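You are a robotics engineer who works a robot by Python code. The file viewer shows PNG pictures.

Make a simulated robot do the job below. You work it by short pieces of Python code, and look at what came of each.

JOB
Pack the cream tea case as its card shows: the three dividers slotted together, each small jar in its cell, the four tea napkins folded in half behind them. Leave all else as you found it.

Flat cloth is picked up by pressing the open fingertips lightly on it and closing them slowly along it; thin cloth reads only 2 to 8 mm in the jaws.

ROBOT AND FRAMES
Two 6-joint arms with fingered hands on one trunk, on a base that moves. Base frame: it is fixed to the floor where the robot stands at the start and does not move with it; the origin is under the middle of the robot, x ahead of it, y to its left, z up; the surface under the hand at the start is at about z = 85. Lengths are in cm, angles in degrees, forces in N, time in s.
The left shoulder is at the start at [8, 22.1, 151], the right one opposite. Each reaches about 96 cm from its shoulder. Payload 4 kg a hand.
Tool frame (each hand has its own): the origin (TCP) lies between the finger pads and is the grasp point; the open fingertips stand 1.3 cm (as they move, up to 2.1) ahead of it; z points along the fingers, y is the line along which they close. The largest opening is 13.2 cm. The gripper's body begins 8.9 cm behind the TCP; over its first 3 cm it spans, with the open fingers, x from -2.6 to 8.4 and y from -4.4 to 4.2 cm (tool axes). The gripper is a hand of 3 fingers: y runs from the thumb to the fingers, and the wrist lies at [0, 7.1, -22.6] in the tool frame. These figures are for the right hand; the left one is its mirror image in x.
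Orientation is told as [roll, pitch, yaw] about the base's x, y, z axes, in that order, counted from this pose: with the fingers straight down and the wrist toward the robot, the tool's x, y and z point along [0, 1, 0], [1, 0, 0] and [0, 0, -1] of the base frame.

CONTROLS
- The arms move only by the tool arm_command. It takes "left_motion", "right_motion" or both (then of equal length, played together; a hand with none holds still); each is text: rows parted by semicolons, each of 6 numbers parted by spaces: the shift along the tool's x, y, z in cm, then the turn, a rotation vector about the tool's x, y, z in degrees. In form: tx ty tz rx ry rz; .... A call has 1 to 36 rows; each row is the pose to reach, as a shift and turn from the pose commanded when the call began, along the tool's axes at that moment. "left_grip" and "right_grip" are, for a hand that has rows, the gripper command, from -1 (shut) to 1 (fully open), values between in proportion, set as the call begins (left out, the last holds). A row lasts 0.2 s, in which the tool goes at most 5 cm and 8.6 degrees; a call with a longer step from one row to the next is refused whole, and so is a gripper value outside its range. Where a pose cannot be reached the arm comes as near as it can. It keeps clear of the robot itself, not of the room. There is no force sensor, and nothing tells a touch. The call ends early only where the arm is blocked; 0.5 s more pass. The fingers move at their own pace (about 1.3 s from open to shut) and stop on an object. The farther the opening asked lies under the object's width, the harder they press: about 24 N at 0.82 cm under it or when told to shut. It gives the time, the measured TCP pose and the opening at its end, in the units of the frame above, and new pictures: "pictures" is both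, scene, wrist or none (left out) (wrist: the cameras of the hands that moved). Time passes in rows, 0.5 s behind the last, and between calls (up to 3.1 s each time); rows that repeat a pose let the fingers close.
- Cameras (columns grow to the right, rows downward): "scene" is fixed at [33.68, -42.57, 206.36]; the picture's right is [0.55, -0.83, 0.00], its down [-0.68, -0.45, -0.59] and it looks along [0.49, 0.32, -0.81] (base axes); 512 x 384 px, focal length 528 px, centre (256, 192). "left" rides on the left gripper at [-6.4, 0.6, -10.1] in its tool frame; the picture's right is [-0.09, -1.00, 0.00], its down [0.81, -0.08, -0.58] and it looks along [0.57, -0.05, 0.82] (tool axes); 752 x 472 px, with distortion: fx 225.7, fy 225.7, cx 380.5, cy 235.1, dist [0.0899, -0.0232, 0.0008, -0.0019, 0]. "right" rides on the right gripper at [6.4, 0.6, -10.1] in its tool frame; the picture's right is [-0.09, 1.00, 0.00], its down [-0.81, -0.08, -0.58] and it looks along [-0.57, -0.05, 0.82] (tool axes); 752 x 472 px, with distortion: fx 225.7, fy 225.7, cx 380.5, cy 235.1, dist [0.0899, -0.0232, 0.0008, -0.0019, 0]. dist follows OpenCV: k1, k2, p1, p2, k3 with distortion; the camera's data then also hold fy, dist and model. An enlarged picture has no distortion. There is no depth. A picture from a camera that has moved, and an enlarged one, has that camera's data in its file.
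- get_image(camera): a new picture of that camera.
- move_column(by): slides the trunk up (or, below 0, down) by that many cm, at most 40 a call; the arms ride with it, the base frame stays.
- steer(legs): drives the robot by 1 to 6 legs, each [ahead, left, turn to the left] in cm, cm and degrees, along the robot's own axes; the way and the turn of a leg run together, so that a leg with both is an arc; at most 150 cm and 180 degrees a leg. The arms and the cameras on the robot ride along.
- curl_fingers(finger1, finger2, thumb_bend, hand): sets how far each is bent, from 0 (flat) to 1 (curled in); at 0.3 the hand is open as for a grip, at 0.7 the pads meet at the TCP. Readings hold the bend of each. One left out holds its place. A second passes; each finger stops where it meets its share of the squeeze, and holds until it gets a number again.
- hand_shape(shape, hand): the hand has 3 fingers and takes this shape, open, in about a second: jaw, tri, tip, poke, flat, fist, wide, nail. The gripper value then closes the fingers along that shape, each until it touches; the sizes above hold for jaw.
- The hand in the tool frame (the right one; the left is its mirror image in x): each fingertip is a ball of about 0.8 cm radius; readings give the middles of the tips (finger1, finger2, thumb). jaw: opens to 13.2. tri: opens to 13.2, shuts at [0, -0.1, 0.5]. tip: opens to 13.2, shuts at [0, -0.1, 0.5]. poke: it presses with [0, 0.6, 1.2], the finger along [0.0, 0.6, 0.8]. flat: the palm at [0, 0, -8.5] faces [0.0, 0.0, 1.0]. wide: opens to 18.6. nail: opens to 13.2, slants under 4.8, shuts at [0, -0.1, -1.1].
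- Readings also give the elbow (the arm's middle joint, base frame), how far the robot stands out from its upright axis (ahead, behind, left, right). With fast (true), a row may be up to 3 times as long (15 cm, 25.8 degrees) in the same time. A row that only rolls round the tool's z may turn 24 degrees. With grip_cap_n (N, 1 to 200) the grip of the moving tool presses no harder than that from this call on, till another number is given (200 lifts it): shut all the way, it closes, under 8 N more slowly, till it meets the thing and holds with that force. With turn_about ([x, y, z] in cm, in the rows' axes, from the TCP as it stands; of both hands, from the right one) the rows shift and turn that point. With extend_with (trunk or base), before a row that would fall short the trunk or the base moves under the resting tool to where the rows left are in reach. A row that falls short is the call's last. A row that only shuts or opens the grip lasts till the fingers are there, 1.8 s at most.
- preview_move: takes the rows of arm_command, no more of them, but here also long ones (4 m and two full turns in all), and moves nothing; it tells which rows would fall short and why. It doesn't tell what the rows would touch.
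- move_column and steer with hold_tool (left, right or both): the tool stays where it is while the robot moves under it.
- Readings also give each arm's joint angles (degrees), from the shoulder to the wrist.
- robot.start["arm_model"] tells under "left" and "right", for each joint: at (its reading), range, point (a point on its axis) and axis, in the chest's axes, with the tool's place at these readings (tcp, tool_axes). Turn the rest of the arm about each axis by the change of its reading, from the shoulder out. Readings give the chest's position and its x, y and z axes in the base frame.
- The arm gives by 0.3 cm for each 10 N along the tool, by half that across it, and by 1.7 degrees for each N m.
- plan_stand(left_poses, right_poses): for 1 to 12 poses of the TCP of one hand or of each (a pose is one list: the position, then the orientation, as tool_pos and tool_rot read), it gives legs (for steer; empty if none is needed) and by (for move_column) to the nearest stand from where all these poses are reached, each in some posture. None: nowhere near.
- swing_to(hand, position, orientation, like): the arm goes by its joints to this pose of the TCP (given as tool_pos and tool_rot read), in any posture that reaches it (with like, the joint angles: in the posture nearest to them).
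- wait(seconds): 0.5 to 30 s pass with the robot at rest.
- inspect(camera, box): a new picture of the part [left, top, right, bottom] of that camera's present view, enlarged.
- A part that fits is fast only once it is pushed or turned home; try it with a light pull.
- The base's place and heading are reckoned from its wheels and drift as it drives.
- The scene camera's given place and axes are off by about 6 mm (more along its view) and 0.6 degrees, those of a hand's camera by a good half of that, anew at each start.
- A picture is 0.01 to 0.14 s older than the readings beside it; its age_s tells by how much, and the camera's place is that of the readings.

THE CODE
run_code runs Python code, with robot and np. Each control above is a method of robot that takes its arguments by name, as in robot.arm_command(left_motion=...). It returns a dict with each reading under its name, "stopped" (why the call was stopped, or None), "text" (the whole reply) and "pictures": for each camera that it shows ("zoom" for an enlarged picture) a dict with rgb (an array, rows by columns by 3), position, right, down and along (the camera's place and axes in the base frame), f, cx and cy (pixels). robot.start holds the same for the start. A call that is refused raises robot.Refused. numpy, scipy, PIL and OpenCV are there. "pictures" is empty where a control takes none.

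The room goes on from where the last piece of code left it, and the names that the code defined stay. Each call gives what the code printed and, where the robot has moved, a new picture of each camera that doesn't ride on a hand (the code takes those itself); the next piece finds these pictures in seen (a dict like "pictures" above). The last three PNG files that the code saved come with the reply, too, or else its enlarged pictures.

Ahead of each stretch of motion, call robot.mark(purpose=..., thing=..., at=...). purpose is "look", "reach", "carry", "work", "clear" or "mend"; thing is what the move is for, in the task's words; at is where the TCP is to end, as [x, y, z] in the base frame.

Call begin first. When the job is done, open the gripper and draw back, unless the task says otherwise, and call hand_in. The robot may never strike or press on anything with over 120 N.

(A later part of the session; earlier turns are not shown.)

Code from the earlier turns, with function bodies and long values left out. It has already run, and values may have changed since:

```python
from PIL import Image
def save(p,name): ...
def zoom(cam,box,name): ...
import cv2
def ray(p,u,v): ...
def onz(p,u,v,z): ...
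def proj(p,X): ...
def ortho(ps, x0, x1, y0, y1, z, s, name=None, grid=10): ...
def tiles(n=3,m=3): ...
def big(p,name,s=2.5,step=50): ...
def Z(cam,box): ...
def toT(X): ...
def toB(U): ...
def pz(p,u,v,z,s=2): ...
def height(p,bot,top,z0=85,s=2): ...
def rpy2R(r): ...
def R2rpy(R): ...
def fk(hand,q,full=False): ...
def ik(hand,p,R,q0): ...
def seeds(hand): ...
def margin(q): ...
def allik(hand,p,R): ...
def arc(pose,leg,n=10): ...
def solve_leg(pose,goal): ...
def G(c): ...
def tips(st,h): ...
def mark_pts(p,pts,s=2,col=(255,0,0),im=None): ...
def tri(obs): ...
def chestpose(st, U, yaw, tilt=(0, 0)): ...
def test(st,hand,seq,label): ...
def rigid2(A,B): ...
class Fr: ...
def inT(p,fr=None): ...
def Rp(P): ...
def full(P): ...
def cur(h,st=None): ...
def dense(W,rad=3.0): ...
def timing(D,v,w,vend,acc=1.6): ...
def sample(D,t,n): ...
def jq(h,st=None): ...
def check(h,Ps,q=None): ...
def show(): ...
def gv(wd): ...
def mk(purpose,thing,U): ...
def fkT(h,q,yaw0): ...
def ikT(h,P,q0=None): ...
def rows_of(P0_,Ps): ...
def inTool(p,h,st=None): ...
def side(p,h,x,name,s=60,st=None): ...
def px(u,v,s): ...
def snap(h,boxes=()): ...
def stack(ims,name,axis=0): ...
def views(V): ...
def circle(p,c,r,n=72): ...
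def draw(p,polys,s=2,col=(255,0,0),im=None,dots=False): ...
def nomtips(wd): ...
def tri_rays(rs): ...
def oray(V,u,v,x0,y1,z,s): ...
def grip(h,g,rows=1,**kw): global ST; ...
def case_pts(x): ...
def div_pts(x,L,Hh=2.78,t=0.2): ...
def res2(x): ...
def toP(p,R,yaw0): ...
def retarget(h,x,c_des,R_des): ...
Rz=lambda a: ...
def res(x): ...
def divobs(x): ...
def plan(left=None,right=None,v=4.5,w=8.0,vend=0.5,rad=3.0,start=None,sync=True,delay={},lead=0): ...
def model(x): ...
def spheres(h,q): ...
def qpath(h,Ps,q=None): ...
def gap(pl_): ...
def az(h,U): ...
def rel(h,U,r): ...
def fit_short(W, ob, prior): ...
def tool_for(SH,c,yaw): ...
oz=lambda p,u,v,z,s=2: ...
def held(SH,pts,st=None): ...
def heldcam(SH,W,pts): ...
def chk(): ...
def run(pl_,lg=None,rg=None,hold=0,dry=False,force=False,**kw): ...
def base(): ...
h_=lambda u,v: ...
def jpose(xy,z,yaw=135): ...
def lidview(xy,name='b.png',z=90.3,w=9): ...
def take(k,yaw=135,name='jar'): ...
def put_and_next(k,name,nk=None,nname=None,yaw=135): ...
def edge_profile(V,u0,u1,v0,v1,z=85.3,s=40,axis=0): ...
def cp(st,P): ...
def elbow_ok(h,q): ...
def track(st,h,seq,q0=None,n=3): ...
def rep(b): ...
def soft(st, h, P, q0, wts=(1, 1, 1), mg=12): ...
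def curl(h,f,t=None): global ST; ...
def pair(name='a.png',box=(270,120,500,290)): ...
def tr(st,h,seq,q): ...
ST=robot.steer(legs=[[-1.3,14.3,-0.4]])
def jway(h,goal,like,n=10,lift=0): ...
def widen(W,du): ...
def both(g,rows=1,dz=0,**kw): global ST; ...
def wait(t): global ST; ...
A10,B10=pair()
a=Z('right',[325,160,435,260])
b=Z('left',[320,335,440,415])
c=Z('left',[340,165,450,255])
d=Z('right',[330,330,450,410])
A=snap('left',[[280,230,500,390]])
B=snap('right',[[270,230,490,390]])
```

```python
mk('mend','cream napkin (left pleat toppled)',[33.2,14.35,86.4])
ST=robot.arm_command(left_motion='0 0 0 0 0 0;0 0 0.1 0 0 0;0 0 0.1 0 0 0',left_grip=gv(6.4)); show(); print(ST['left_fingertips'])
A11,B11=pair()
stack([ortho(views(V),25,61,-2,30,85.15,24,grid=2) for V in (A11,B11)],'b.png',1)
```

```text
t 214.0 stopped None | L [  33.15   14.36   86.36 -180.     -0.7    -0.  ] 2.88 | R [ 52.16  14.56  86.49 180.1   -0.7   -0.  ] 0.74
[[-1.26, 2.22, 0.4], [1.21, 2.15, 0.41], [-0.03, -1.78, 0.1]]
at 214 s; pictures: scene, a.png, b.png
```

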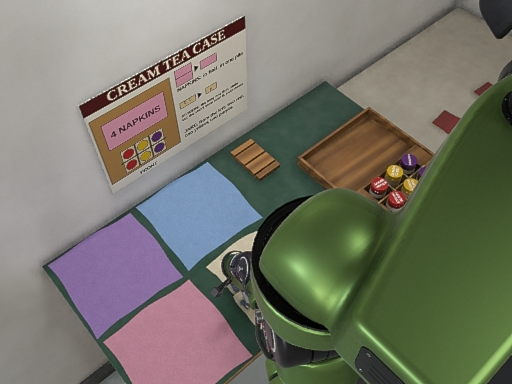

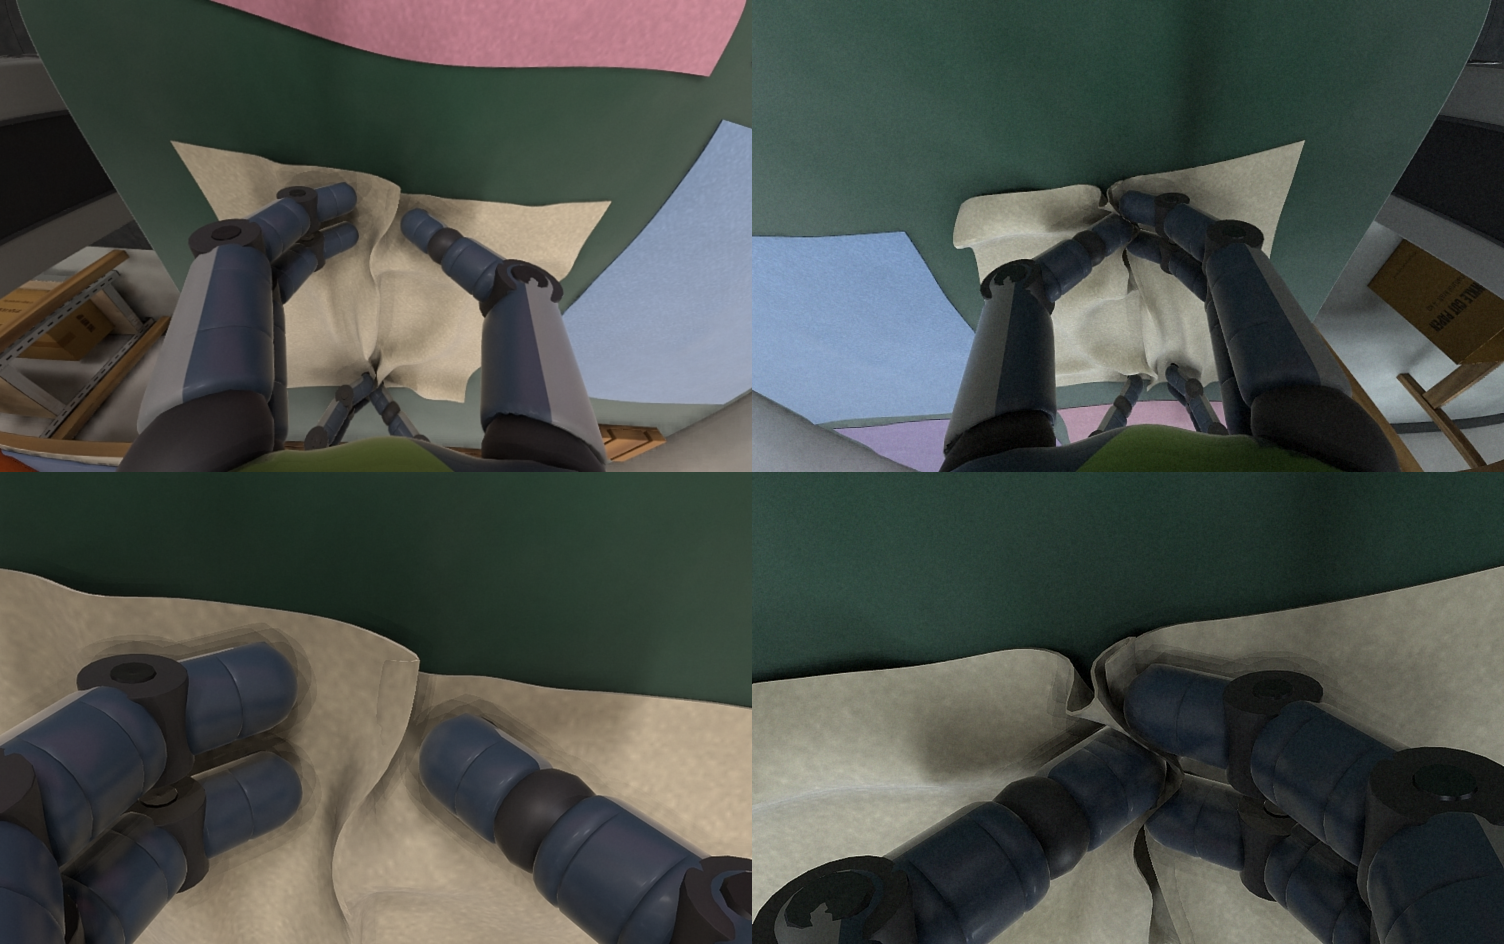

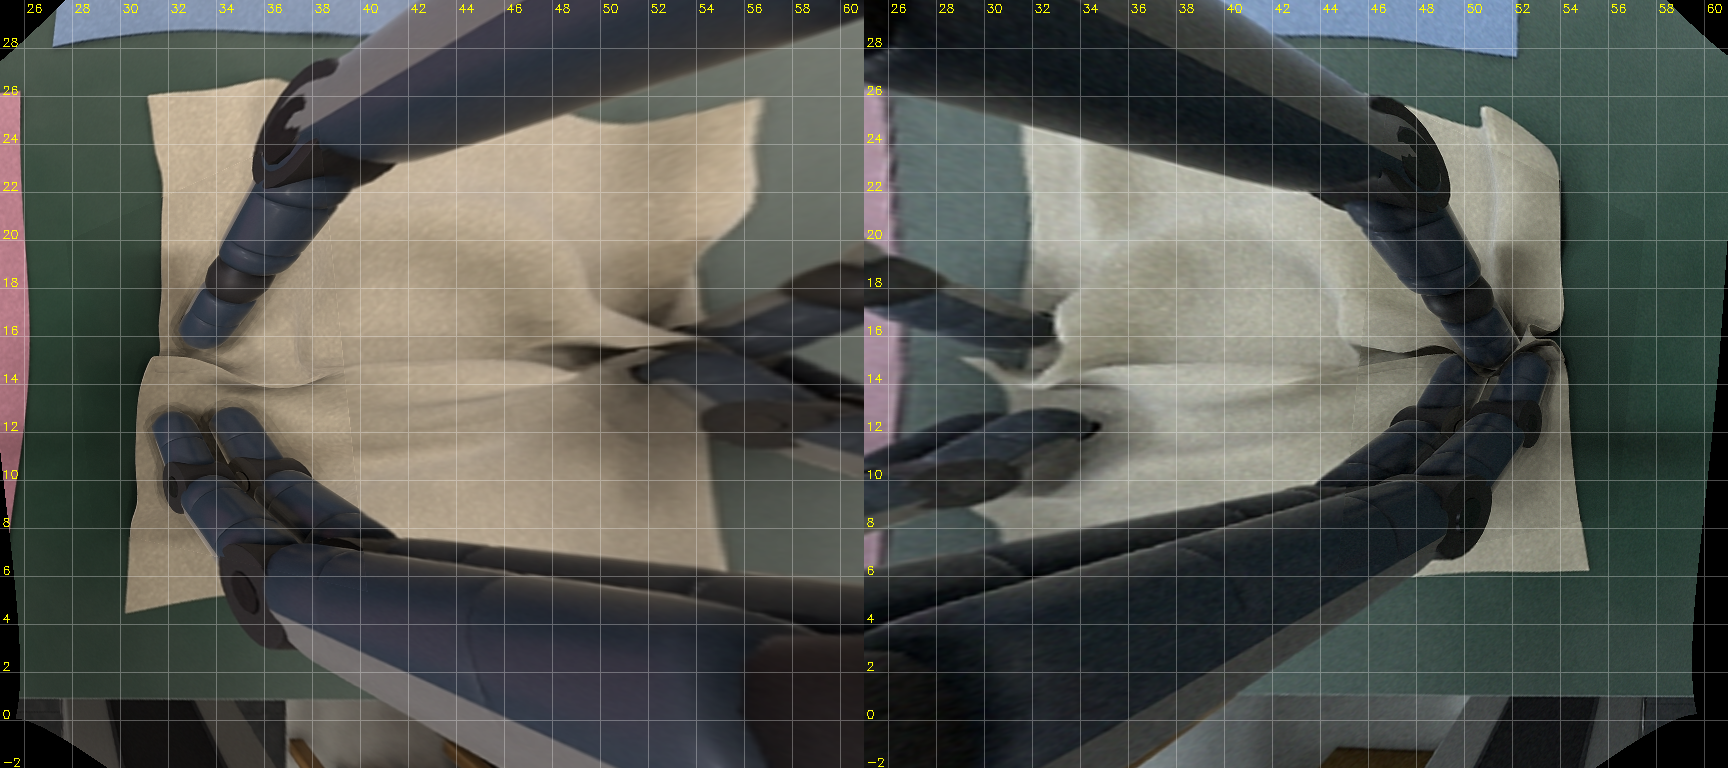

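```python
run(plan(left=[[33.6,14.35,86.95,-180,-0.7,0]],right=[[52.4,14.55,91.5,180,0,0]],v=1.2),lg=gv(5.0))
print(ST['left_fingertips'],ST['right_fingertips'])
A12,B12=pair()
a=Z('right',[290,290,490,420]); b=Z('left',[290,230,490,420]); stack([a,b],'c.png',1)
```

```text
t 215.7 stopped None | L [  33.66   14.36   86.78 -180.1    -0.8     0.  ] 4.69 | R [ 52.44  14.52  91.27 180.1   -0.5   -0.2 ] 0.71
[[-1.2, 3.24, 0.45], [1.29, 3.22, 0.44], [0.03, -3.38, 0.39]] [[1.19, 0.07, 0.31], [-1.15, 0.05, 0.09], [-0.01, -1.02, -0.04]]
at 216 s; pictures: scene, a.png, c.png
```

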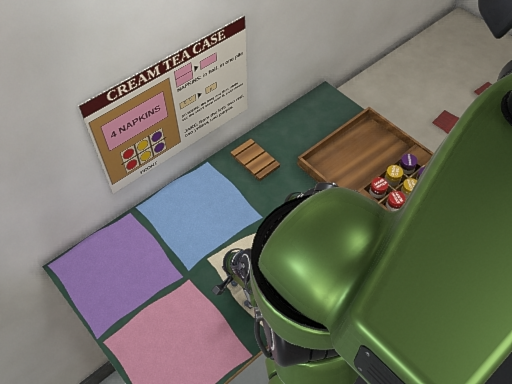

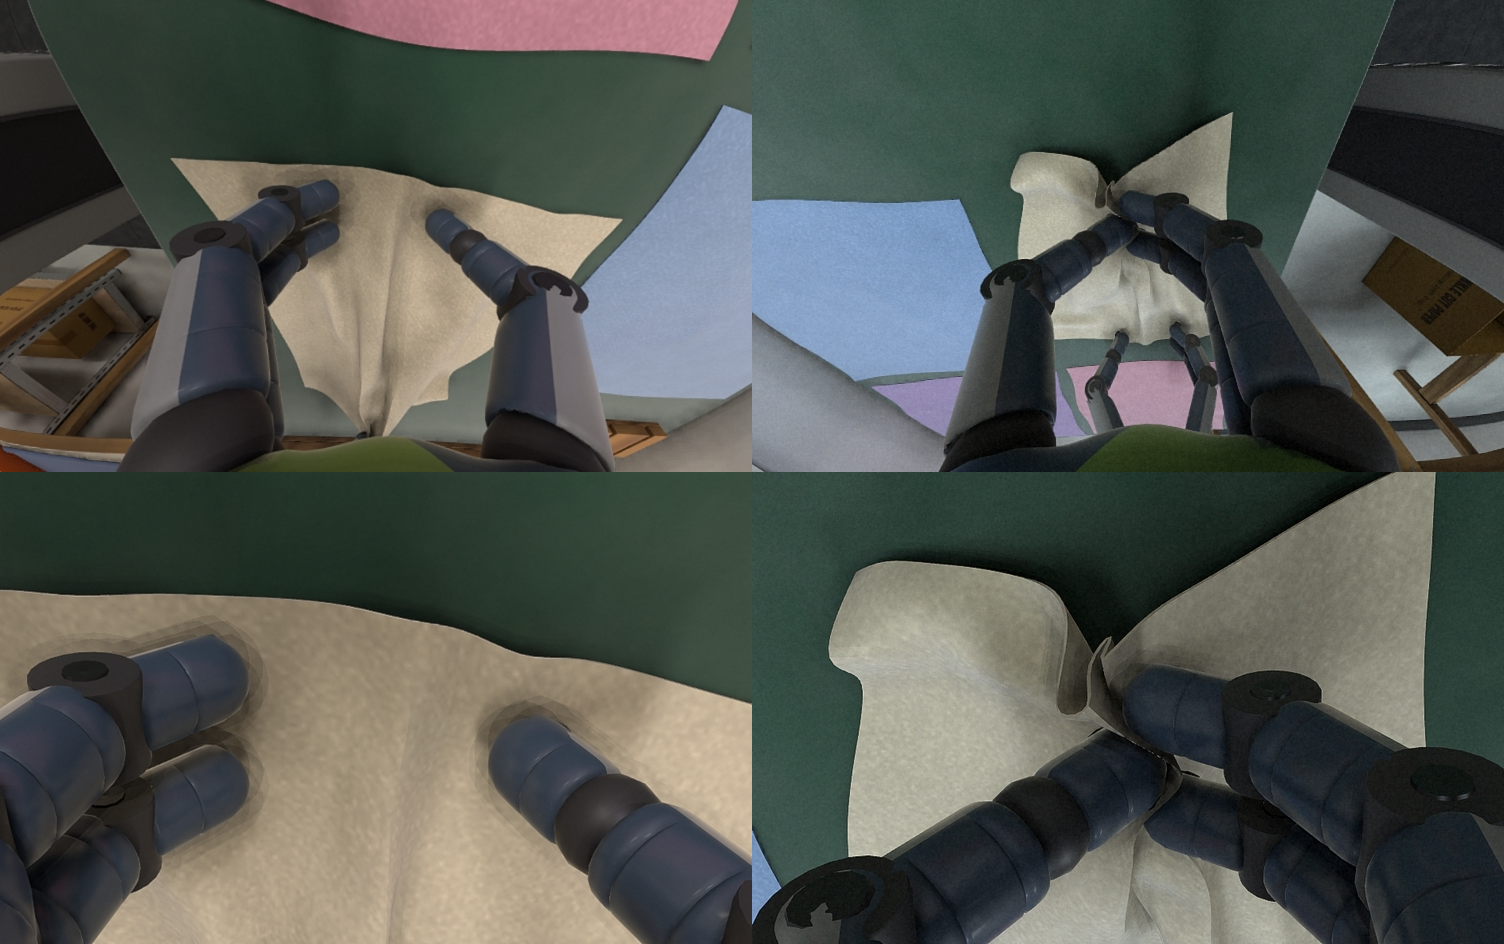

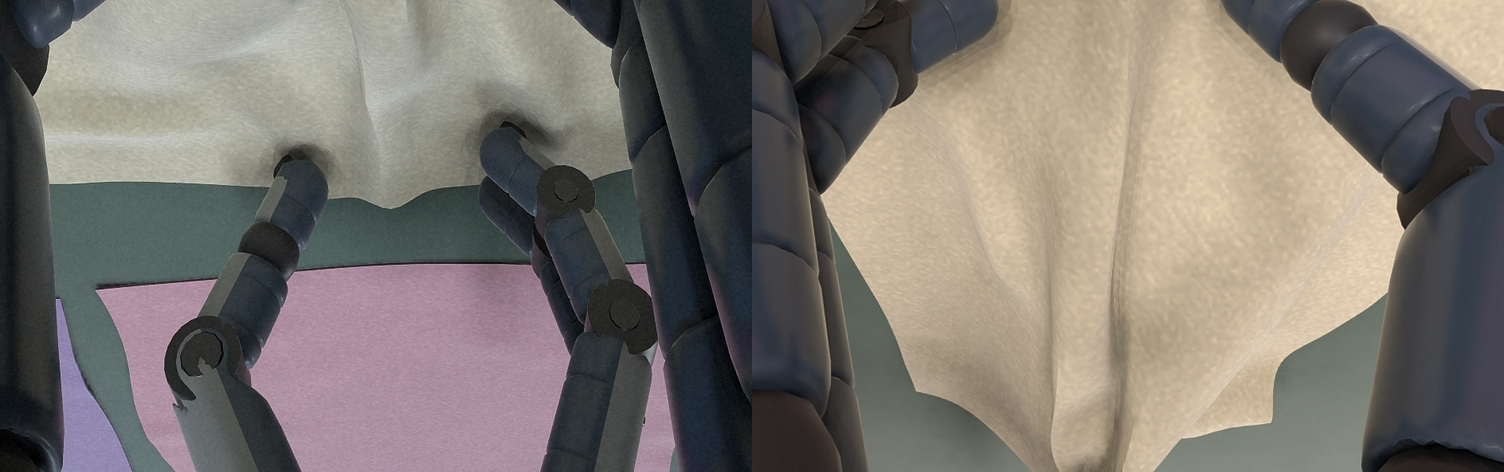

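```python
import inspect as _i
show()
A,B=pair()
```

```text
t 215.7 stopped None | L [  33.66   14.36   86.78 -180.1    -0.8     0.  ] 4.69 | R [ 52.44  14.52  91.27 180.1   -0.5   -0.2 ] 0.71
at 216 s; pictures: a.png
```

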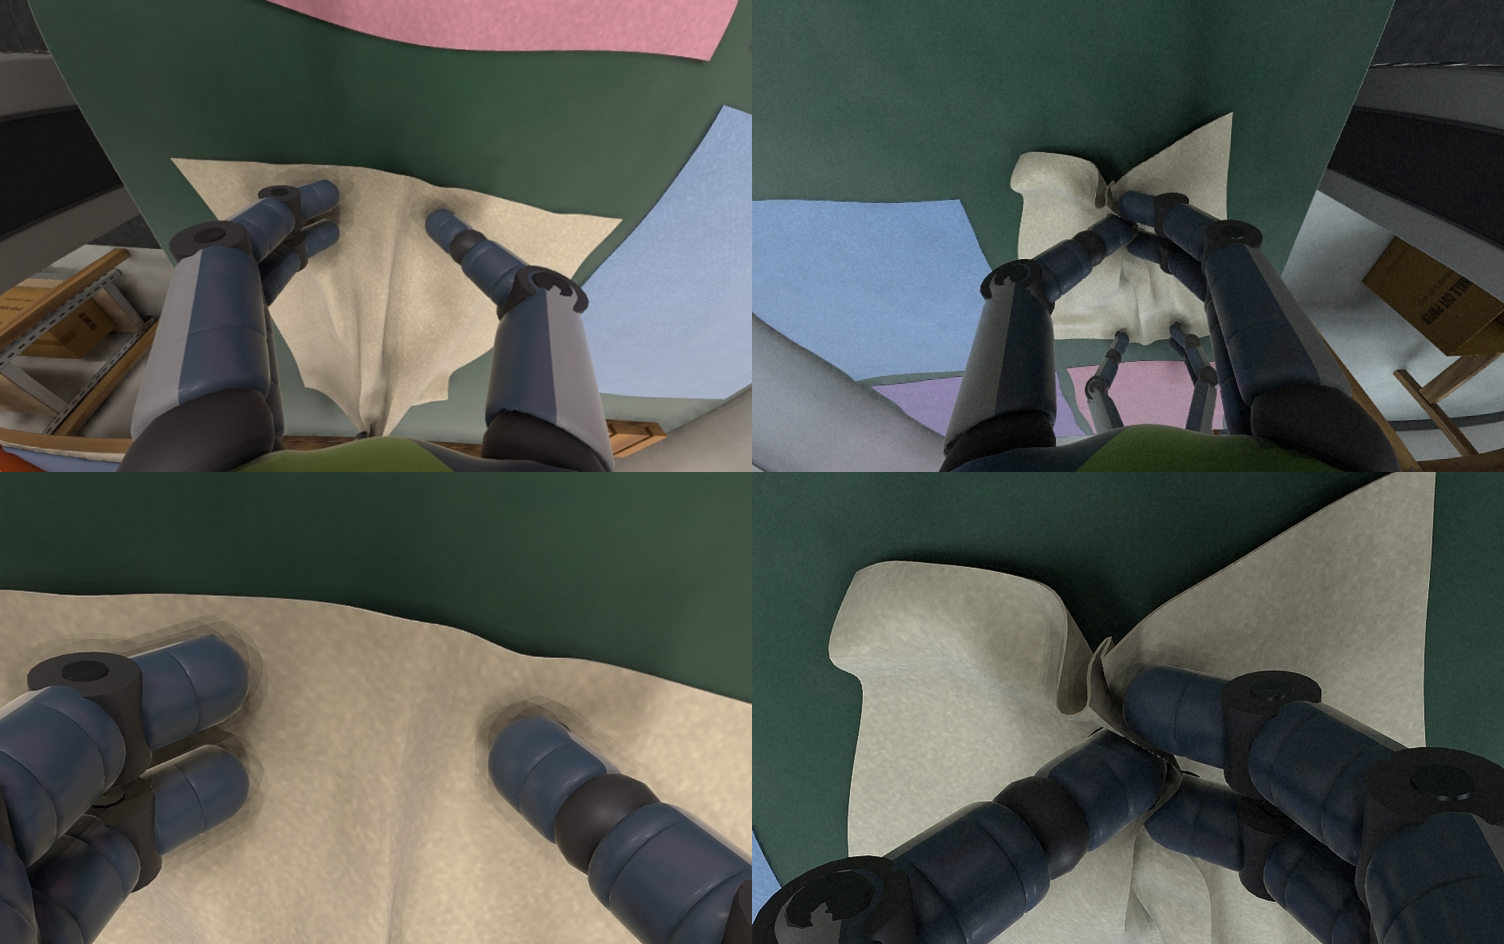

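```python
VA=views(A)
o=ortho([VA[0]],24,58,-2,32,85.3,26,None,grid=2)
pl_=VA[0]
for nm,px in dict(near=(171,158),far=(622,219),mid=(432,184),mid2=(445,188)).items(): print(nm,onz(pl_,*px,85.2))
VB=views(B)
o2=ortho([VB[0]],26,60,-2,32,85.3,26,None,grid=2)
stack([o,o2],'a.png',1)
for h in ('left','right'):
    print(h,ST[h+'_fingertips'],{k:v for k,v in ST.items() if k.startswith(h) and 'tip' not in k})
```

```text
near [31.67  3.81 85.2 ]
far [32.79 27.65 85.2 ]
mid [31.62 16.84 85.2 ]
mid2 [31.78 17.58 85.2 ]
left [[-1.2, 3.24, 0.45], [1.29, 3.22, 0.44], [0.03, -3.38, 0.39]] {'left_tool_pos': [78.0, -9.9, 86.78], 'left_tool_rot': [0.0, -0.8, -104.8], 'left_width': 4.69, 'left_shape': 'jaw', 'left_bend': [0.56, 0.56, 0.56], 'left_joint angles': [-29.1, -15.6, 0.0, 101.8, -22.7, -52.6, -142.7], 'left_elbow': [52.8, -41.4, 115.4], "left joints allow a turn about the tool's z of": [10.0, -100.0]}
right [[1.19, 0.07, 0.31], [-1.15, 0.05, 0.09], [-0.01, -1.02, -0.04]] {'right_tool_pos': [96.21, -14.51, 91.27], 'right_tool_rot': [0.2, -0.5, -104.6], 'right_width': 0.71, 'right_shape': 'jaw', 'right_bend': [0.74, 0.74, 0.66], 'right_joint angles': [-26.9, -17.3, 0.0, 110.6, -20.2, -58.4, -147.9], 'right_elbow': [101.6, -55.2, 115.6], "right joints allow a turn about the tool's z of": [90.0, -10.0]}
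at 216 s; pictures: a.png
```

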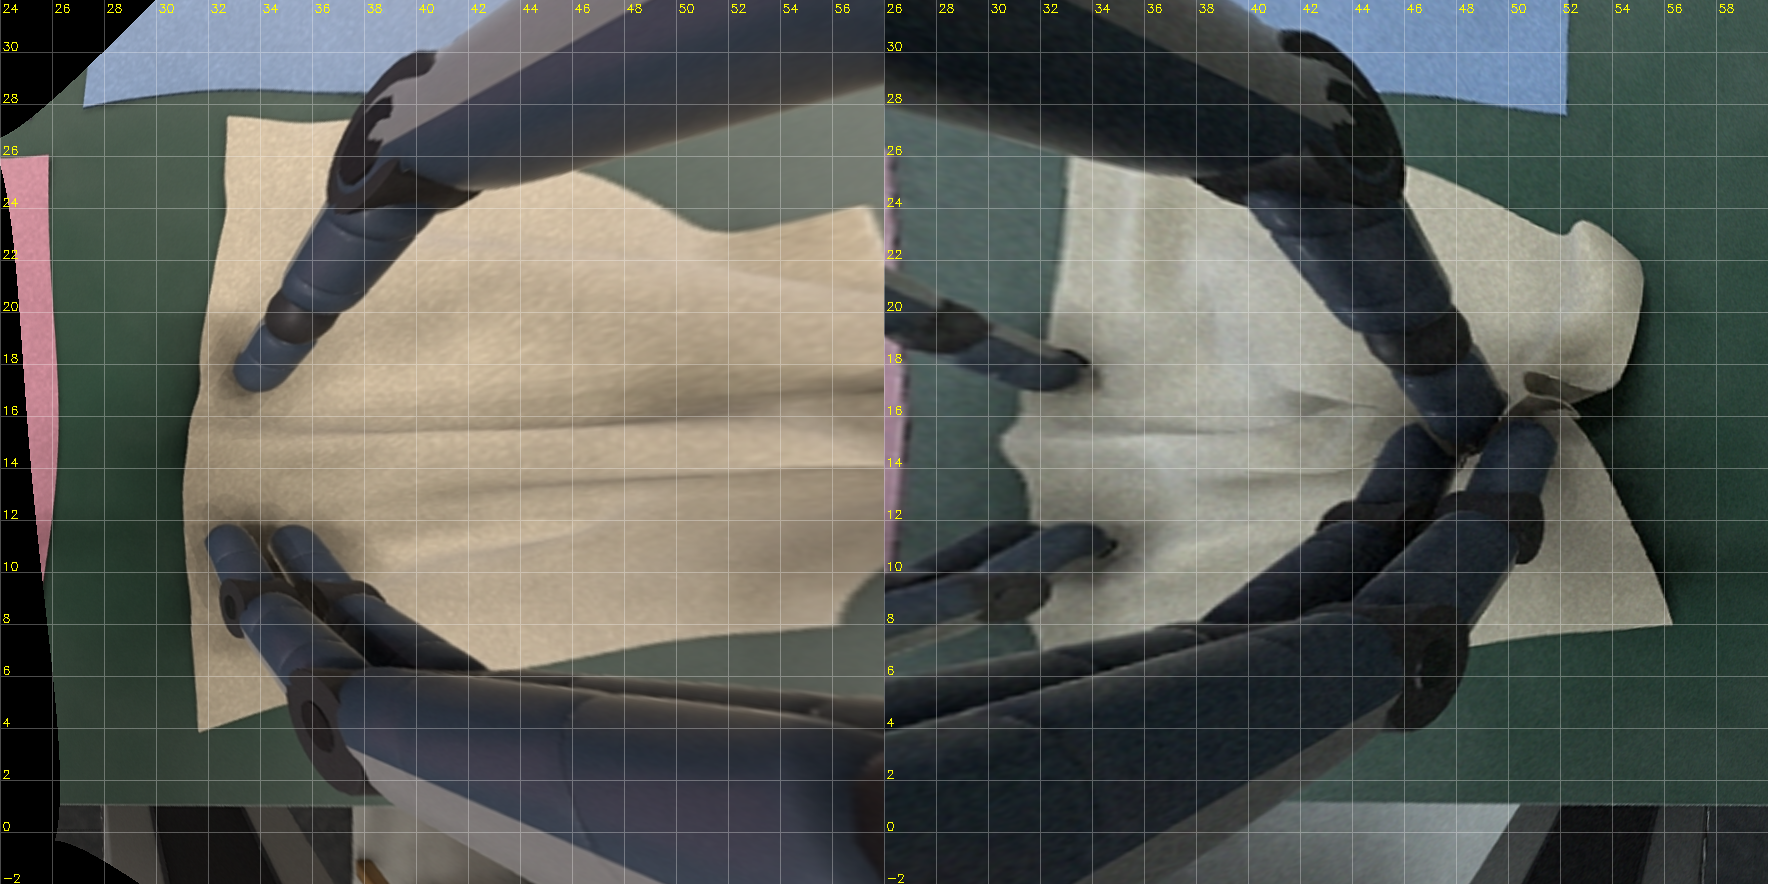

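```python
mk('reach','cream tea napkin',[34.0,15.7,86.3])
run(plan(left=[[33.8,14.9,87.05,-180,-0.7,0],[34.0,15.7,86.95,-180,-0.7,0],[34.0,15.7,86.26,-180,-0.7,0]],v=1.5,vend=0.3,rad=0.3))
print(ST['left_fingertips'])
grip('left',gv(2.6),rows=3,grip_cap_n=24)
A,B=pair()
```

```text
t 216.6 stopped None | L [  33.92   15.71   86.51 -180.     -0.7    -0.  ] 4.83 | R [ 52.42  14.52  91.28 180.    -0.5   -0.2 ] 0.71
[[-1.19, 3.26, 0.43], [1.16, 3.41, 0.45], [0.03, -3.38, 0.39]]
t 218.1 stopped None | L [  33.98   15.73   86.3  -180.     -0.7    -0.  ] 1.27 | R [ 52.42  14.58  91.31 180.    -0.5   -0.2 ] 0.71
[[-1.24, 1.1, 0.28], [1.22, 1.13, 0.43], [-0.01, -0.99, 0.17]]
at 218 s; pictures: scene, a.png
```

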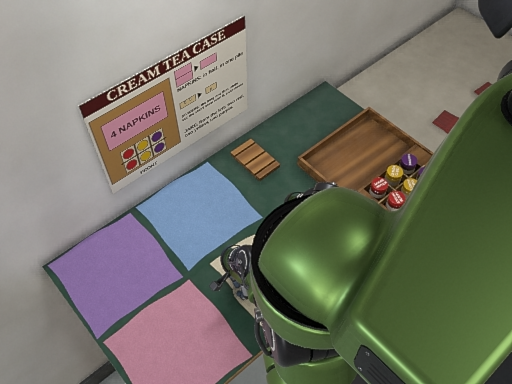

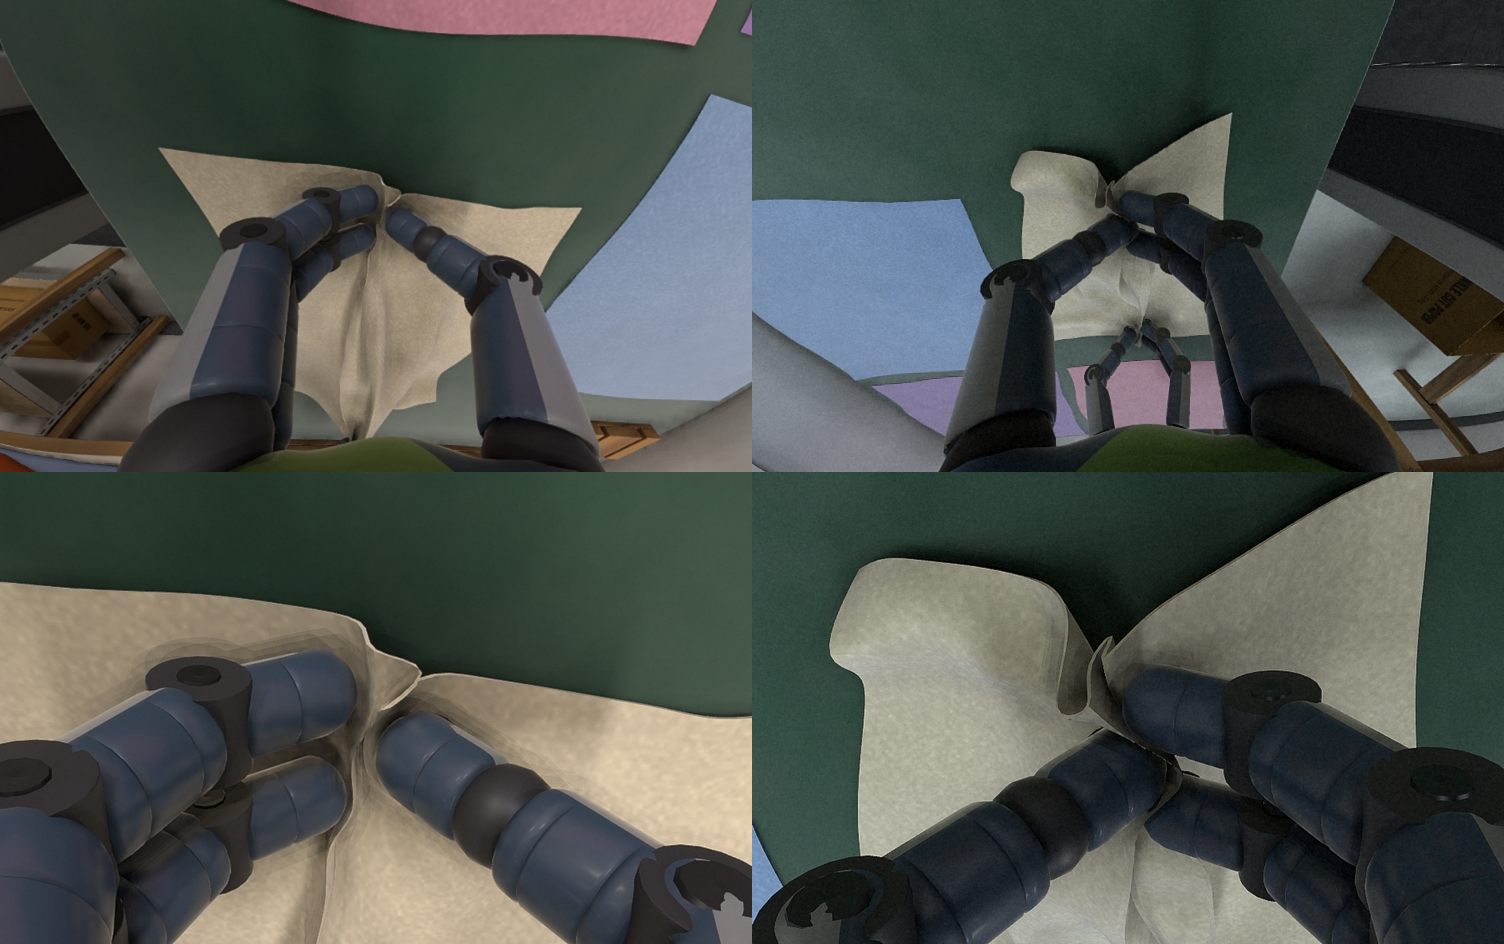

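```python
z1=Z('left',[340,160,440,260]); z2=Z('right',[340,290,440,390])
print(z1['rgb'].shape)
stack([z1,z2],'a.png',1)
```

```text
(472, 752, 3)
at 218 s; pictures: a.png
```

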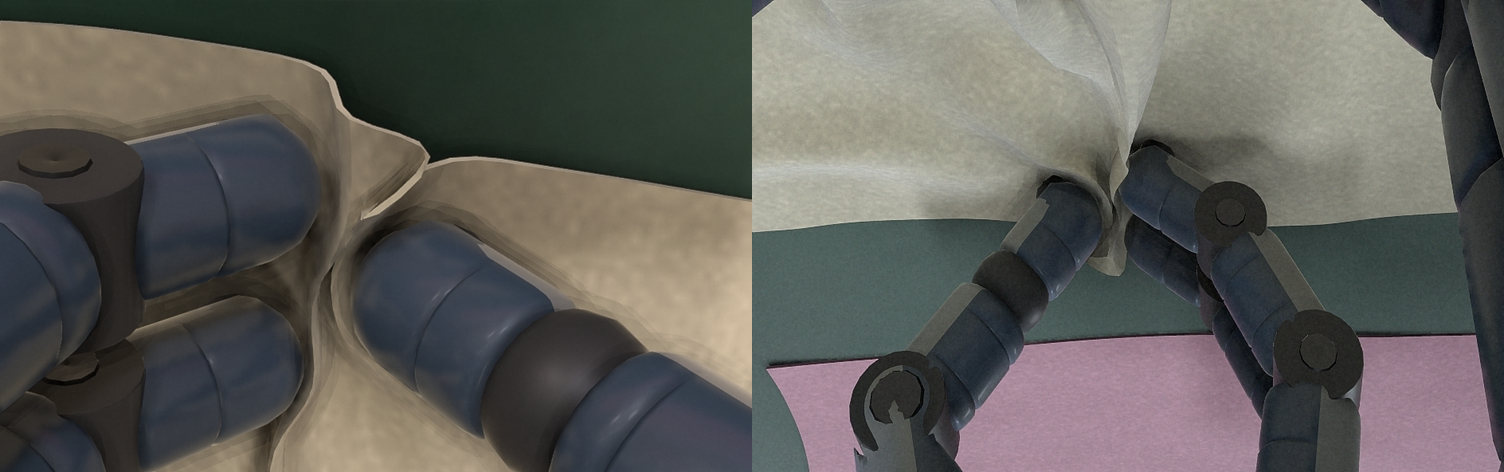

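```python
grip('left',-1,rows=2,grip_cap_n=24)
z1=Z('left',[340,160,440,260]); z2=Z('right',[340,290,440,390])
stack([z1,z2],'a.png',1)
```

```text
t 219.1 stopped None | L [  33.99   15.69   86.28 -180.     -0.7    -0.  ] 0.83 | R [ 52.42  14.57  91.32 180.    -0.5   -0.2 ] 0.71
[[-1.15, 0.68, 0.21], [1.16, 0.61, 0.35], [0.02, -0.5, -0.03]]
at 219 s; pictures: scene, a.png
```

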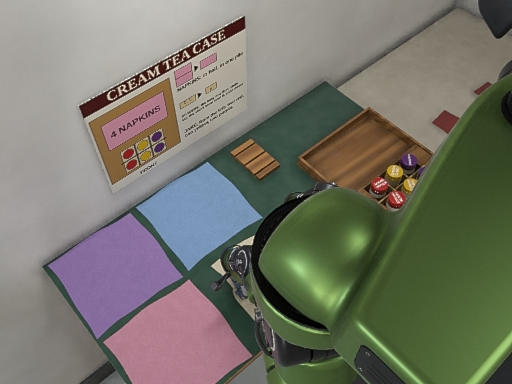

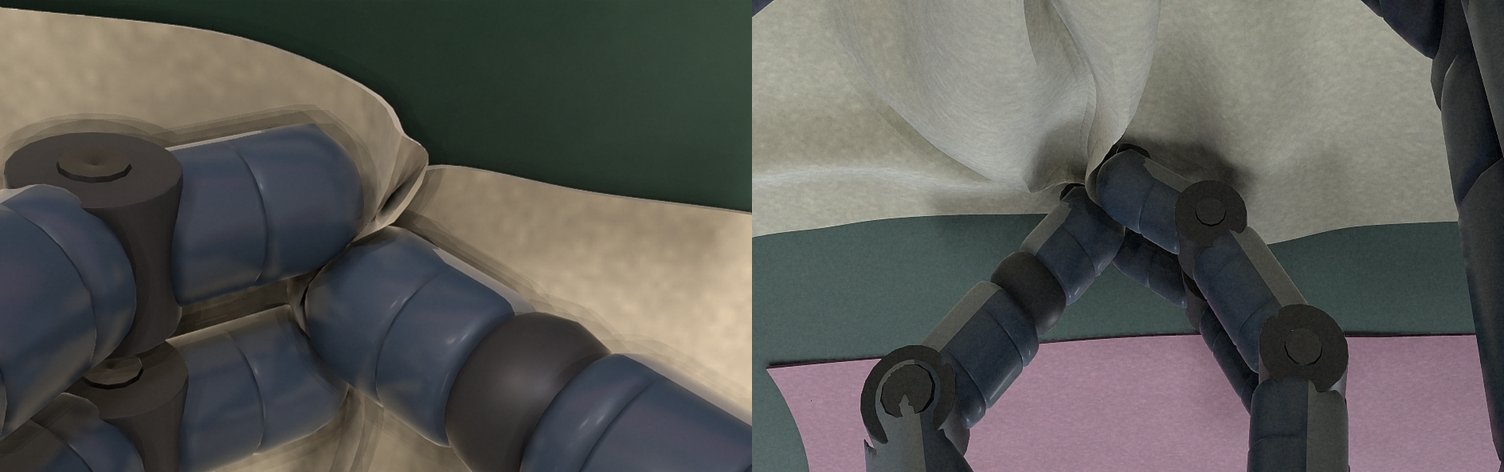

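```python
mk('carry','cream tea napkin',[33.6,15.0,91.3])
run(plan(left=[[34.0,15.7,88,-180,-0.5,0],[33.9,15.2,91.3,-180,0,0]],v=1.2,vend=0.4,rad=1))
print(ST['left_fingertips'])
A,B=pair()
```

```text
t 220.7 stopped None | L [  33.88   15.22   91.28 -180.      0.     -0.1 ] 0.78 | R [ 52.42  14.56  91.31 180.    -0.5   -0.2 ] 0.71
[[-1.15, 0.68, 0.21], [1.16, 0.61, 0.35], [0.08, -0.4, -0.03]]
at 221 s; pictures: scene, a.png
```

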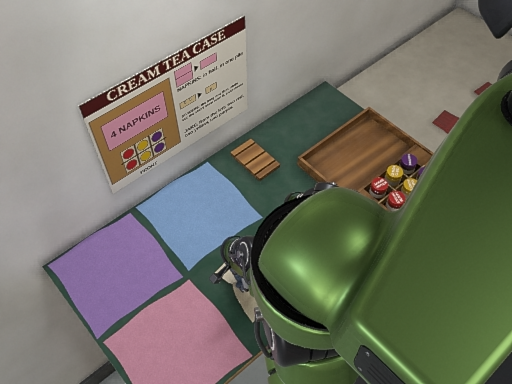

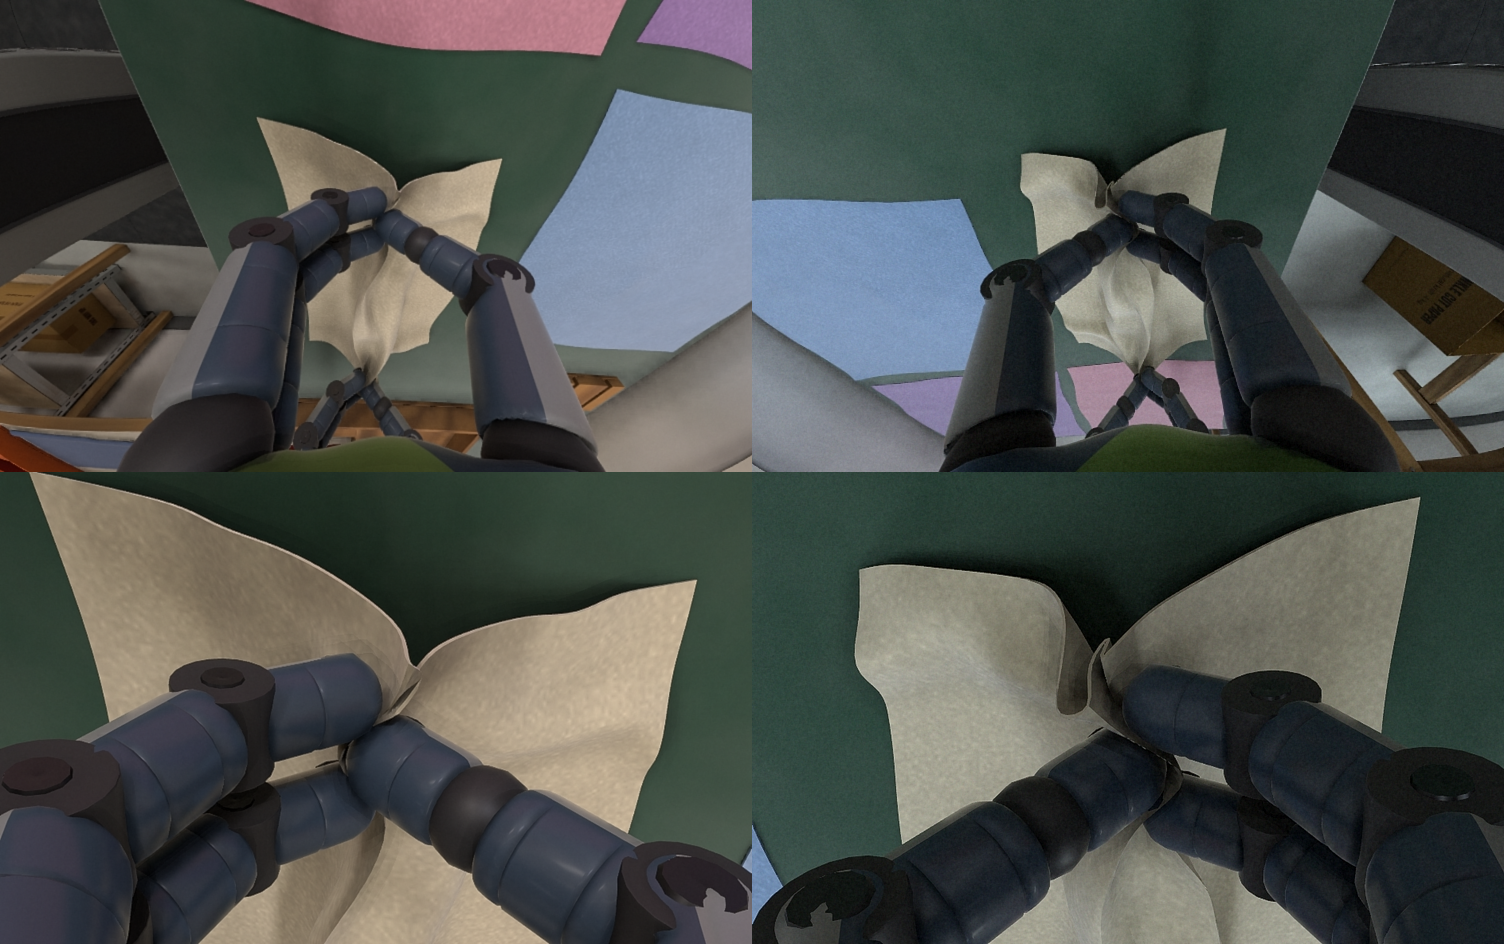

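```python
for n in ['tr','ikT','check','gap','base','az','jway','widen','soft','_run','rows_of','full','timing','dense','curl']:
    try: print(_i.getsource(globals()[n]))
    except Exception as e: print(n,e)
print(base())
print([k for k in ST])
```

```text
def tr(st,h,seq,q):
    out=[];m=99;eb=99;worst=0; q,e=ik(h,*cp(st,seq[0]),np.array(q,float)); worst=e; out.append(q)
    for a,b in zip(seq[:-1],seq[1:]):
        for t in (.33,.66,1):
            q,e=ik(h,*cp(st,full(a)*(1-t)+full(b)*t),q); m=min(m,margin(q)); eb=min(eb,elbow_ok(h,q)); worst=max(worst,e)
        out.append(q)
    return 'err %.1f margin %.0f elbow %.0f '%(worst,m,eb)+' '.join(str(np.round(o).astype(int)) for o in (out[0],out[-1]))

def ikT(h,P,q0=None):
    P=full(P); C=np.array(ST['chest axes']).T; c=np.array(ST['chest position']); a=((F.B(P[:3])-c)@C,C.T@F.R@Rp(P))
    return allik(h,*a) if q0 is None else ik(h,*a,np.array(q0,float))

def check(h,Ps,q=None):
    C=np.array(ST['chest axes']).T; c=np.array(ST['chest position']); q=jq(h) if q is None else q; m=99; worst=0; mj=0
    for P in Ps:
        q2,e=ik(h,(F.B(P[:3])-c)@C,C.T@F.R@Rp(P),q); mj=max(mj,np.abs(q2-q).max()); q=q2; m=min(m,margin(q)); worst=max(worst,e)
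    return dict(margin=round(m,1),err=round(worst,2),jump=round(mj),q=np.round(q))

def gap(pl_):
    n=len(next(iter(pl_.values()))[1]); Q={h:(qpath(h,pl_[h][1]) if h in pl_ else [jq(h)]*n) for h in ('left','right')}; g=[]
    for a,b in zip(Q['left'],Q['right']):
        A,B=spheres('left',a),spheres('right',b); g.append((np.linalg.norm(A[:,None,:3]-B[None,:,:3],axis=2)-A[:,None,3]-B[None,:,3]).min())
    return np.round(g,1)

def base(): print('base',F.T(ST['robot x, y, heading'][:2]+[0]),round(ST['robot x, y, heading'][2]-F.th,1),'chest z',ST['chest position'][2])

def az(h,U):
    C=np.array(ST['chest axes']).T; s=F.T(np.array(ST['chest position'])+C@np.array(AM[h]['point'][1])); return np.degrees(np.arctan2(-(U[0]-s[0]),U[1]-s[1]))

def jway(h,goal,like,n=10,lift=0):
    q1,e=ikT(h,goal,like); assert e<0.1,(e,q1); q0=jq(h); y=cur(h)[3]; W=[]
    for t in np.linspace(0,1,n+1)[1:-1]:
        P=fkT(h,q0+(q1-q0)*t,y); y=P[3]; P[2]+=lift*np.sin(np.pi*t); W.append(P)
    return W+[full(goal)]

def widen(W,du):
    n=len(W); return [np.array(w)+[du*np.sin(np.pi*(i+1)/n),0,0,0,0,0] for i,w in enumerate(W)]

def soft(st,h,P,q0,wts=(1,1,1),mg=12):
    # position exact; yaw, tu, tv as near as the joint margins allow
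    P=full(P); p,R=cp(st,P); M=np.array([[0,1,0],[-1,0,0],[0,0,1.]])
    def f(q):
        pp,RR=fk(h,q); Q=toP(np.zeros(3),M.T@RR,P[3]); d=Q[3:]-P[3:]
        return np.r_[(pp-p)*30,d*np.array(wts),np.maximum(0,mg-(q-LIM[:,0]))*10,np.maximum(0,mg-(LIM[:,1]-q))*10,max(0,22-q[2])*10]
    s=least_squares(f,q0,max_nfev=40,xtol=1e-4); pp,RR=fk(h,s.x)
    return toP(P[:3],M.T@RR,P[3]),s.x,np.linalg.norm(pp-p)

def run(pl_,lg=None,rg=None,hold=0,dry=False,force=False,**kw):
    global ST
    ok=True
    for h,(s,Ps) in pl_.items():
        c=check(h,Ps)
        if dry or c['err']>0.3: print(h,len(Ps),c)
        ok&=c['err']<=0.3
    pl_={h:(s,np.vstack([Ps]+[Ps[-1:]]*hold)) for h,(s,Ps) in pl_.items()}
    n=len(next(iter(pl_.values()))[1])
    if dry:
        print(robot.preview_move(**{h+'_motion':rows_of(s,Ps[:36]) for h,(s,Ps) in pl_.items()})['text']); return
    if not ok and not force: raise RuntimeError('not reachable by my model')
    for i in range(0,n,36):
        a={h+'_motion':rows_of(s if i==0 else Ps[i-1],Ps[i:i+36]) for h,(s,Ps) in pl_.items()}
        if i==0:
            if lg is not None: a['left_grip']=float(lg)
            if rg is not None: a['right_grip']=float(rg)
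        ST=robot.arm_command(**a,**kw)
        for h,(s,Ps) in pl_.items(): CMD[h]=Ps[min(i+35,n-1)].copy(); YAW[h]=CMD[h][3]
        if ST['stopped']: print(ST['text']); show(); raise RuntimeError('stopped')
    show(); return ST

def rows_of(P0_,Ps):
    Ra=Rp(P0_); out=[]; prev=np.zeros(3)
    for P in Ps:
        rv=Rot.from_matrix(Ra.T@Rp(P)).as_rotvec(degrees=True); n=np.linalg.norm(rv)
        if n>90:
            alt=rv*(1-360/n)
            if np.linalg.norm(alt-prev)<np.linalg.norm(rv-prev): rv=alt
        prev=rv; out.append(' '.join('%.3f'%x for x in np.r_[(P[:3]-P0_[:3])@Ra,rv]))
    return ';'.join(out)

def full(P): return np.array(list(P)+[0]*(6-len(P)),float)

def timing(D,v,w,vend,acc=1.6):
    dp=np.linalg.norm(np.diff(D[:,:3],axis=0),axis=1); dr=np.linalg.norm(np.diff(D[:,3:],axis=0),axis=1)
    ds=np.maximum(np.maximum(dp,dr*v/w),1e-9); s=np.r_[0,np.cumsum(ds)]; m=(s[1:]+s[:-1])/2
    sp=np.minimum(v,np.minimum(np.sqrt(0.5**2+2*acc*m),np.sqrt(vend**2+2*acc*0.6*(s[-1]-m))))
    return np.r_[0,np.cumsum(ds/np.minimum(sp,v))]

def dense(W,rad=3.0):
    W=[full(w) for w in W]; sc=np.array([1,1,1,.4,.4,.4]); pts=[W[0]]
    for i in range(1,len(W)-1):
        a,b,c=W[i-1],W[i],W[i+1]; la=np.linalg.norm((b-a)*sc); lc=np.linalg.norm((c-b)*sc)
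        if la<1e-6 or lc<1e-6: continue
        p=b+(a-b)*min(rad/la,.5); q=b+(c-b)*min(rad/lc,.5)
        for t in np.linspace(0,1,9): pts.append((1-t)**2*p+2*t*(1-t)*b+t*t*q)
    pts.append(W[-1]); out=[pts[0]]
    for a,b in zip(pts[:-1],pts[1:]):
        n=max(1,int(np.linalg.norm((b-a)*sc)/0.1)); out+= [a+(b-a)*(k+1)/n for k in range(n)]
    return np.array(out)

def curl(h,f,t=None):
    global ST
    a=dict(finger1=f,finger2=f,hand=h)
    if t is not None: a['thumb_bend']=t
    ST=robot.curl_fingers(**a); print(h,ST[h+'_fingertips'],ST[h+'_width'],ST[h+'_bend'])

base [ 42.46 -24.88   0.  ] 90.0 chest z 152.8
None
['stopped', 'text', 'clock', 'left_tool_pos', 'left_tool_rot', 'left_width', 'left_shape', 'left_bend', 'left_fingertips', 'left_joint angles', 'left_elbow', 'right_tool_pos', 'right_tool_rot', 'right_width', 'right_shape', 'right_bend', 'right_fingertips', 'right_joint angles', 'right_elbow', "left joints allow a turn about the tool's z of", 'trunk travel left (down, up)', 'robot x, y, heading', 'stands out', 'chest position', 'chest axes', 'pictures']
at 221 s; pictures: none, as the robot has not moved
```

```python
zc=Z('scene',[70,10,260,195]); Image.fromarray(cv2.resize(zc['rgb'],None,fx=2,fy=2,interpolation=cv2.INTER_CUBIC)).save('a.png')
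print(ST['stands out'])
for ub in (74,76,78,80):
  for yr in (180,170,165):
    st=(ub,-25,0,152.8)
    try:
        print(ub,yr,'R',tr(st,'right',[[96.9,40,99,yr,0,0],[96.9,33,96,yr,10,0],[96.9,21.5,87.5,yr,12,0]],jq('right')))
    except Exception as e: print(e); break
  try: print(ub,'L',tr(st,'left',[[77.9,40,99,-180,0,0],[77.9,33,96,-180,10,0],[77.9,21.5,87.5,-180,12,0]],jq('left')))
  except Exception as e: print(e)
```

```text
[46.0, 29.0, 32.0, 32.0]
74 180 R err 55.3 margin 0 elbow 44 [   5  124   59    7  -78 -172] [  11  124   73   15  -97 -172]
74 170 R err 55.3 margin 0 elbow 43 [  -1  124   59   -7  -78 -172] [   2  124   74   -3  -98 -172]
74 165 R err 55.4 margin 0 elbow 43 [  -4  124   59  -14  -78 -172] [  -2  124   73  -12  -97 -172]
74 L err 55.9 margin 0 elbow 29 [ -33  124   54  -26  -73 -171] [ -57  124   61  -55  -82 -172]
76 180 R err 55.3 margin 0 elbow 44 [   2  124   59    4  -78 -172] [   6  124   74   10  -97 -172]
76 170 R err 55.3 margin 0 elbow 43 [  -4  124   59  -10  -78 -172] [  -3  124   74   -8  -98 -172]
76 165 R err 55.4 margin 0 elbow 42 [  -7  124   59  -17  -78 -172] [  -8  124   73  -18  -97 -172]
76 L err 55.8 margin 0 elbow 30 [ -31  124   55  -25  -74 -172] [ -54  124   62  -53  -83 -172]
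78 180 R err 55.3 margin 0 elbow 43 [  -1  124   59    2  -78 -172] [   0  124   74    5  -98 -172]
78 170 R err 55.4 margin 0 elbow 42 [  -7  124   59  -13  -78 -172] [  -9  124   73  -14  -97 -172]
78 165 R err 55.4 margin 0 elbow 41 [ -10  124   58  -20  -77 -172] [ -14  124   72  -24  -95 -172]
78 L err 55.7 margin 0 elbow 31 [ -29  124   55  -23  -74 -172] [ -51  124   63  -50  -84 -172]
80 180 R err 55.3 margin 0 elbow 43 [  -4  124   59   -1  -78 -172] [  -5  124   74    0  -97 -172]
80 170 R err 55.4 margin 0 elbow 41 [ -10  124   58  -16  -78 -172] [ -15  124   72  -19  -96 -172]
80 165 R err 55.4 margin 0 elbow 40 [ -13  124   58  -23  -77 -172] [ -21  124   71  -31  -93 -172]
80 L err 55.6 margin 0 elbow 33 [ -26  124   56  -21  -75 -172] [ -47  124   64  -46  -86 -172]
at 221 s; pictures: a.png
```

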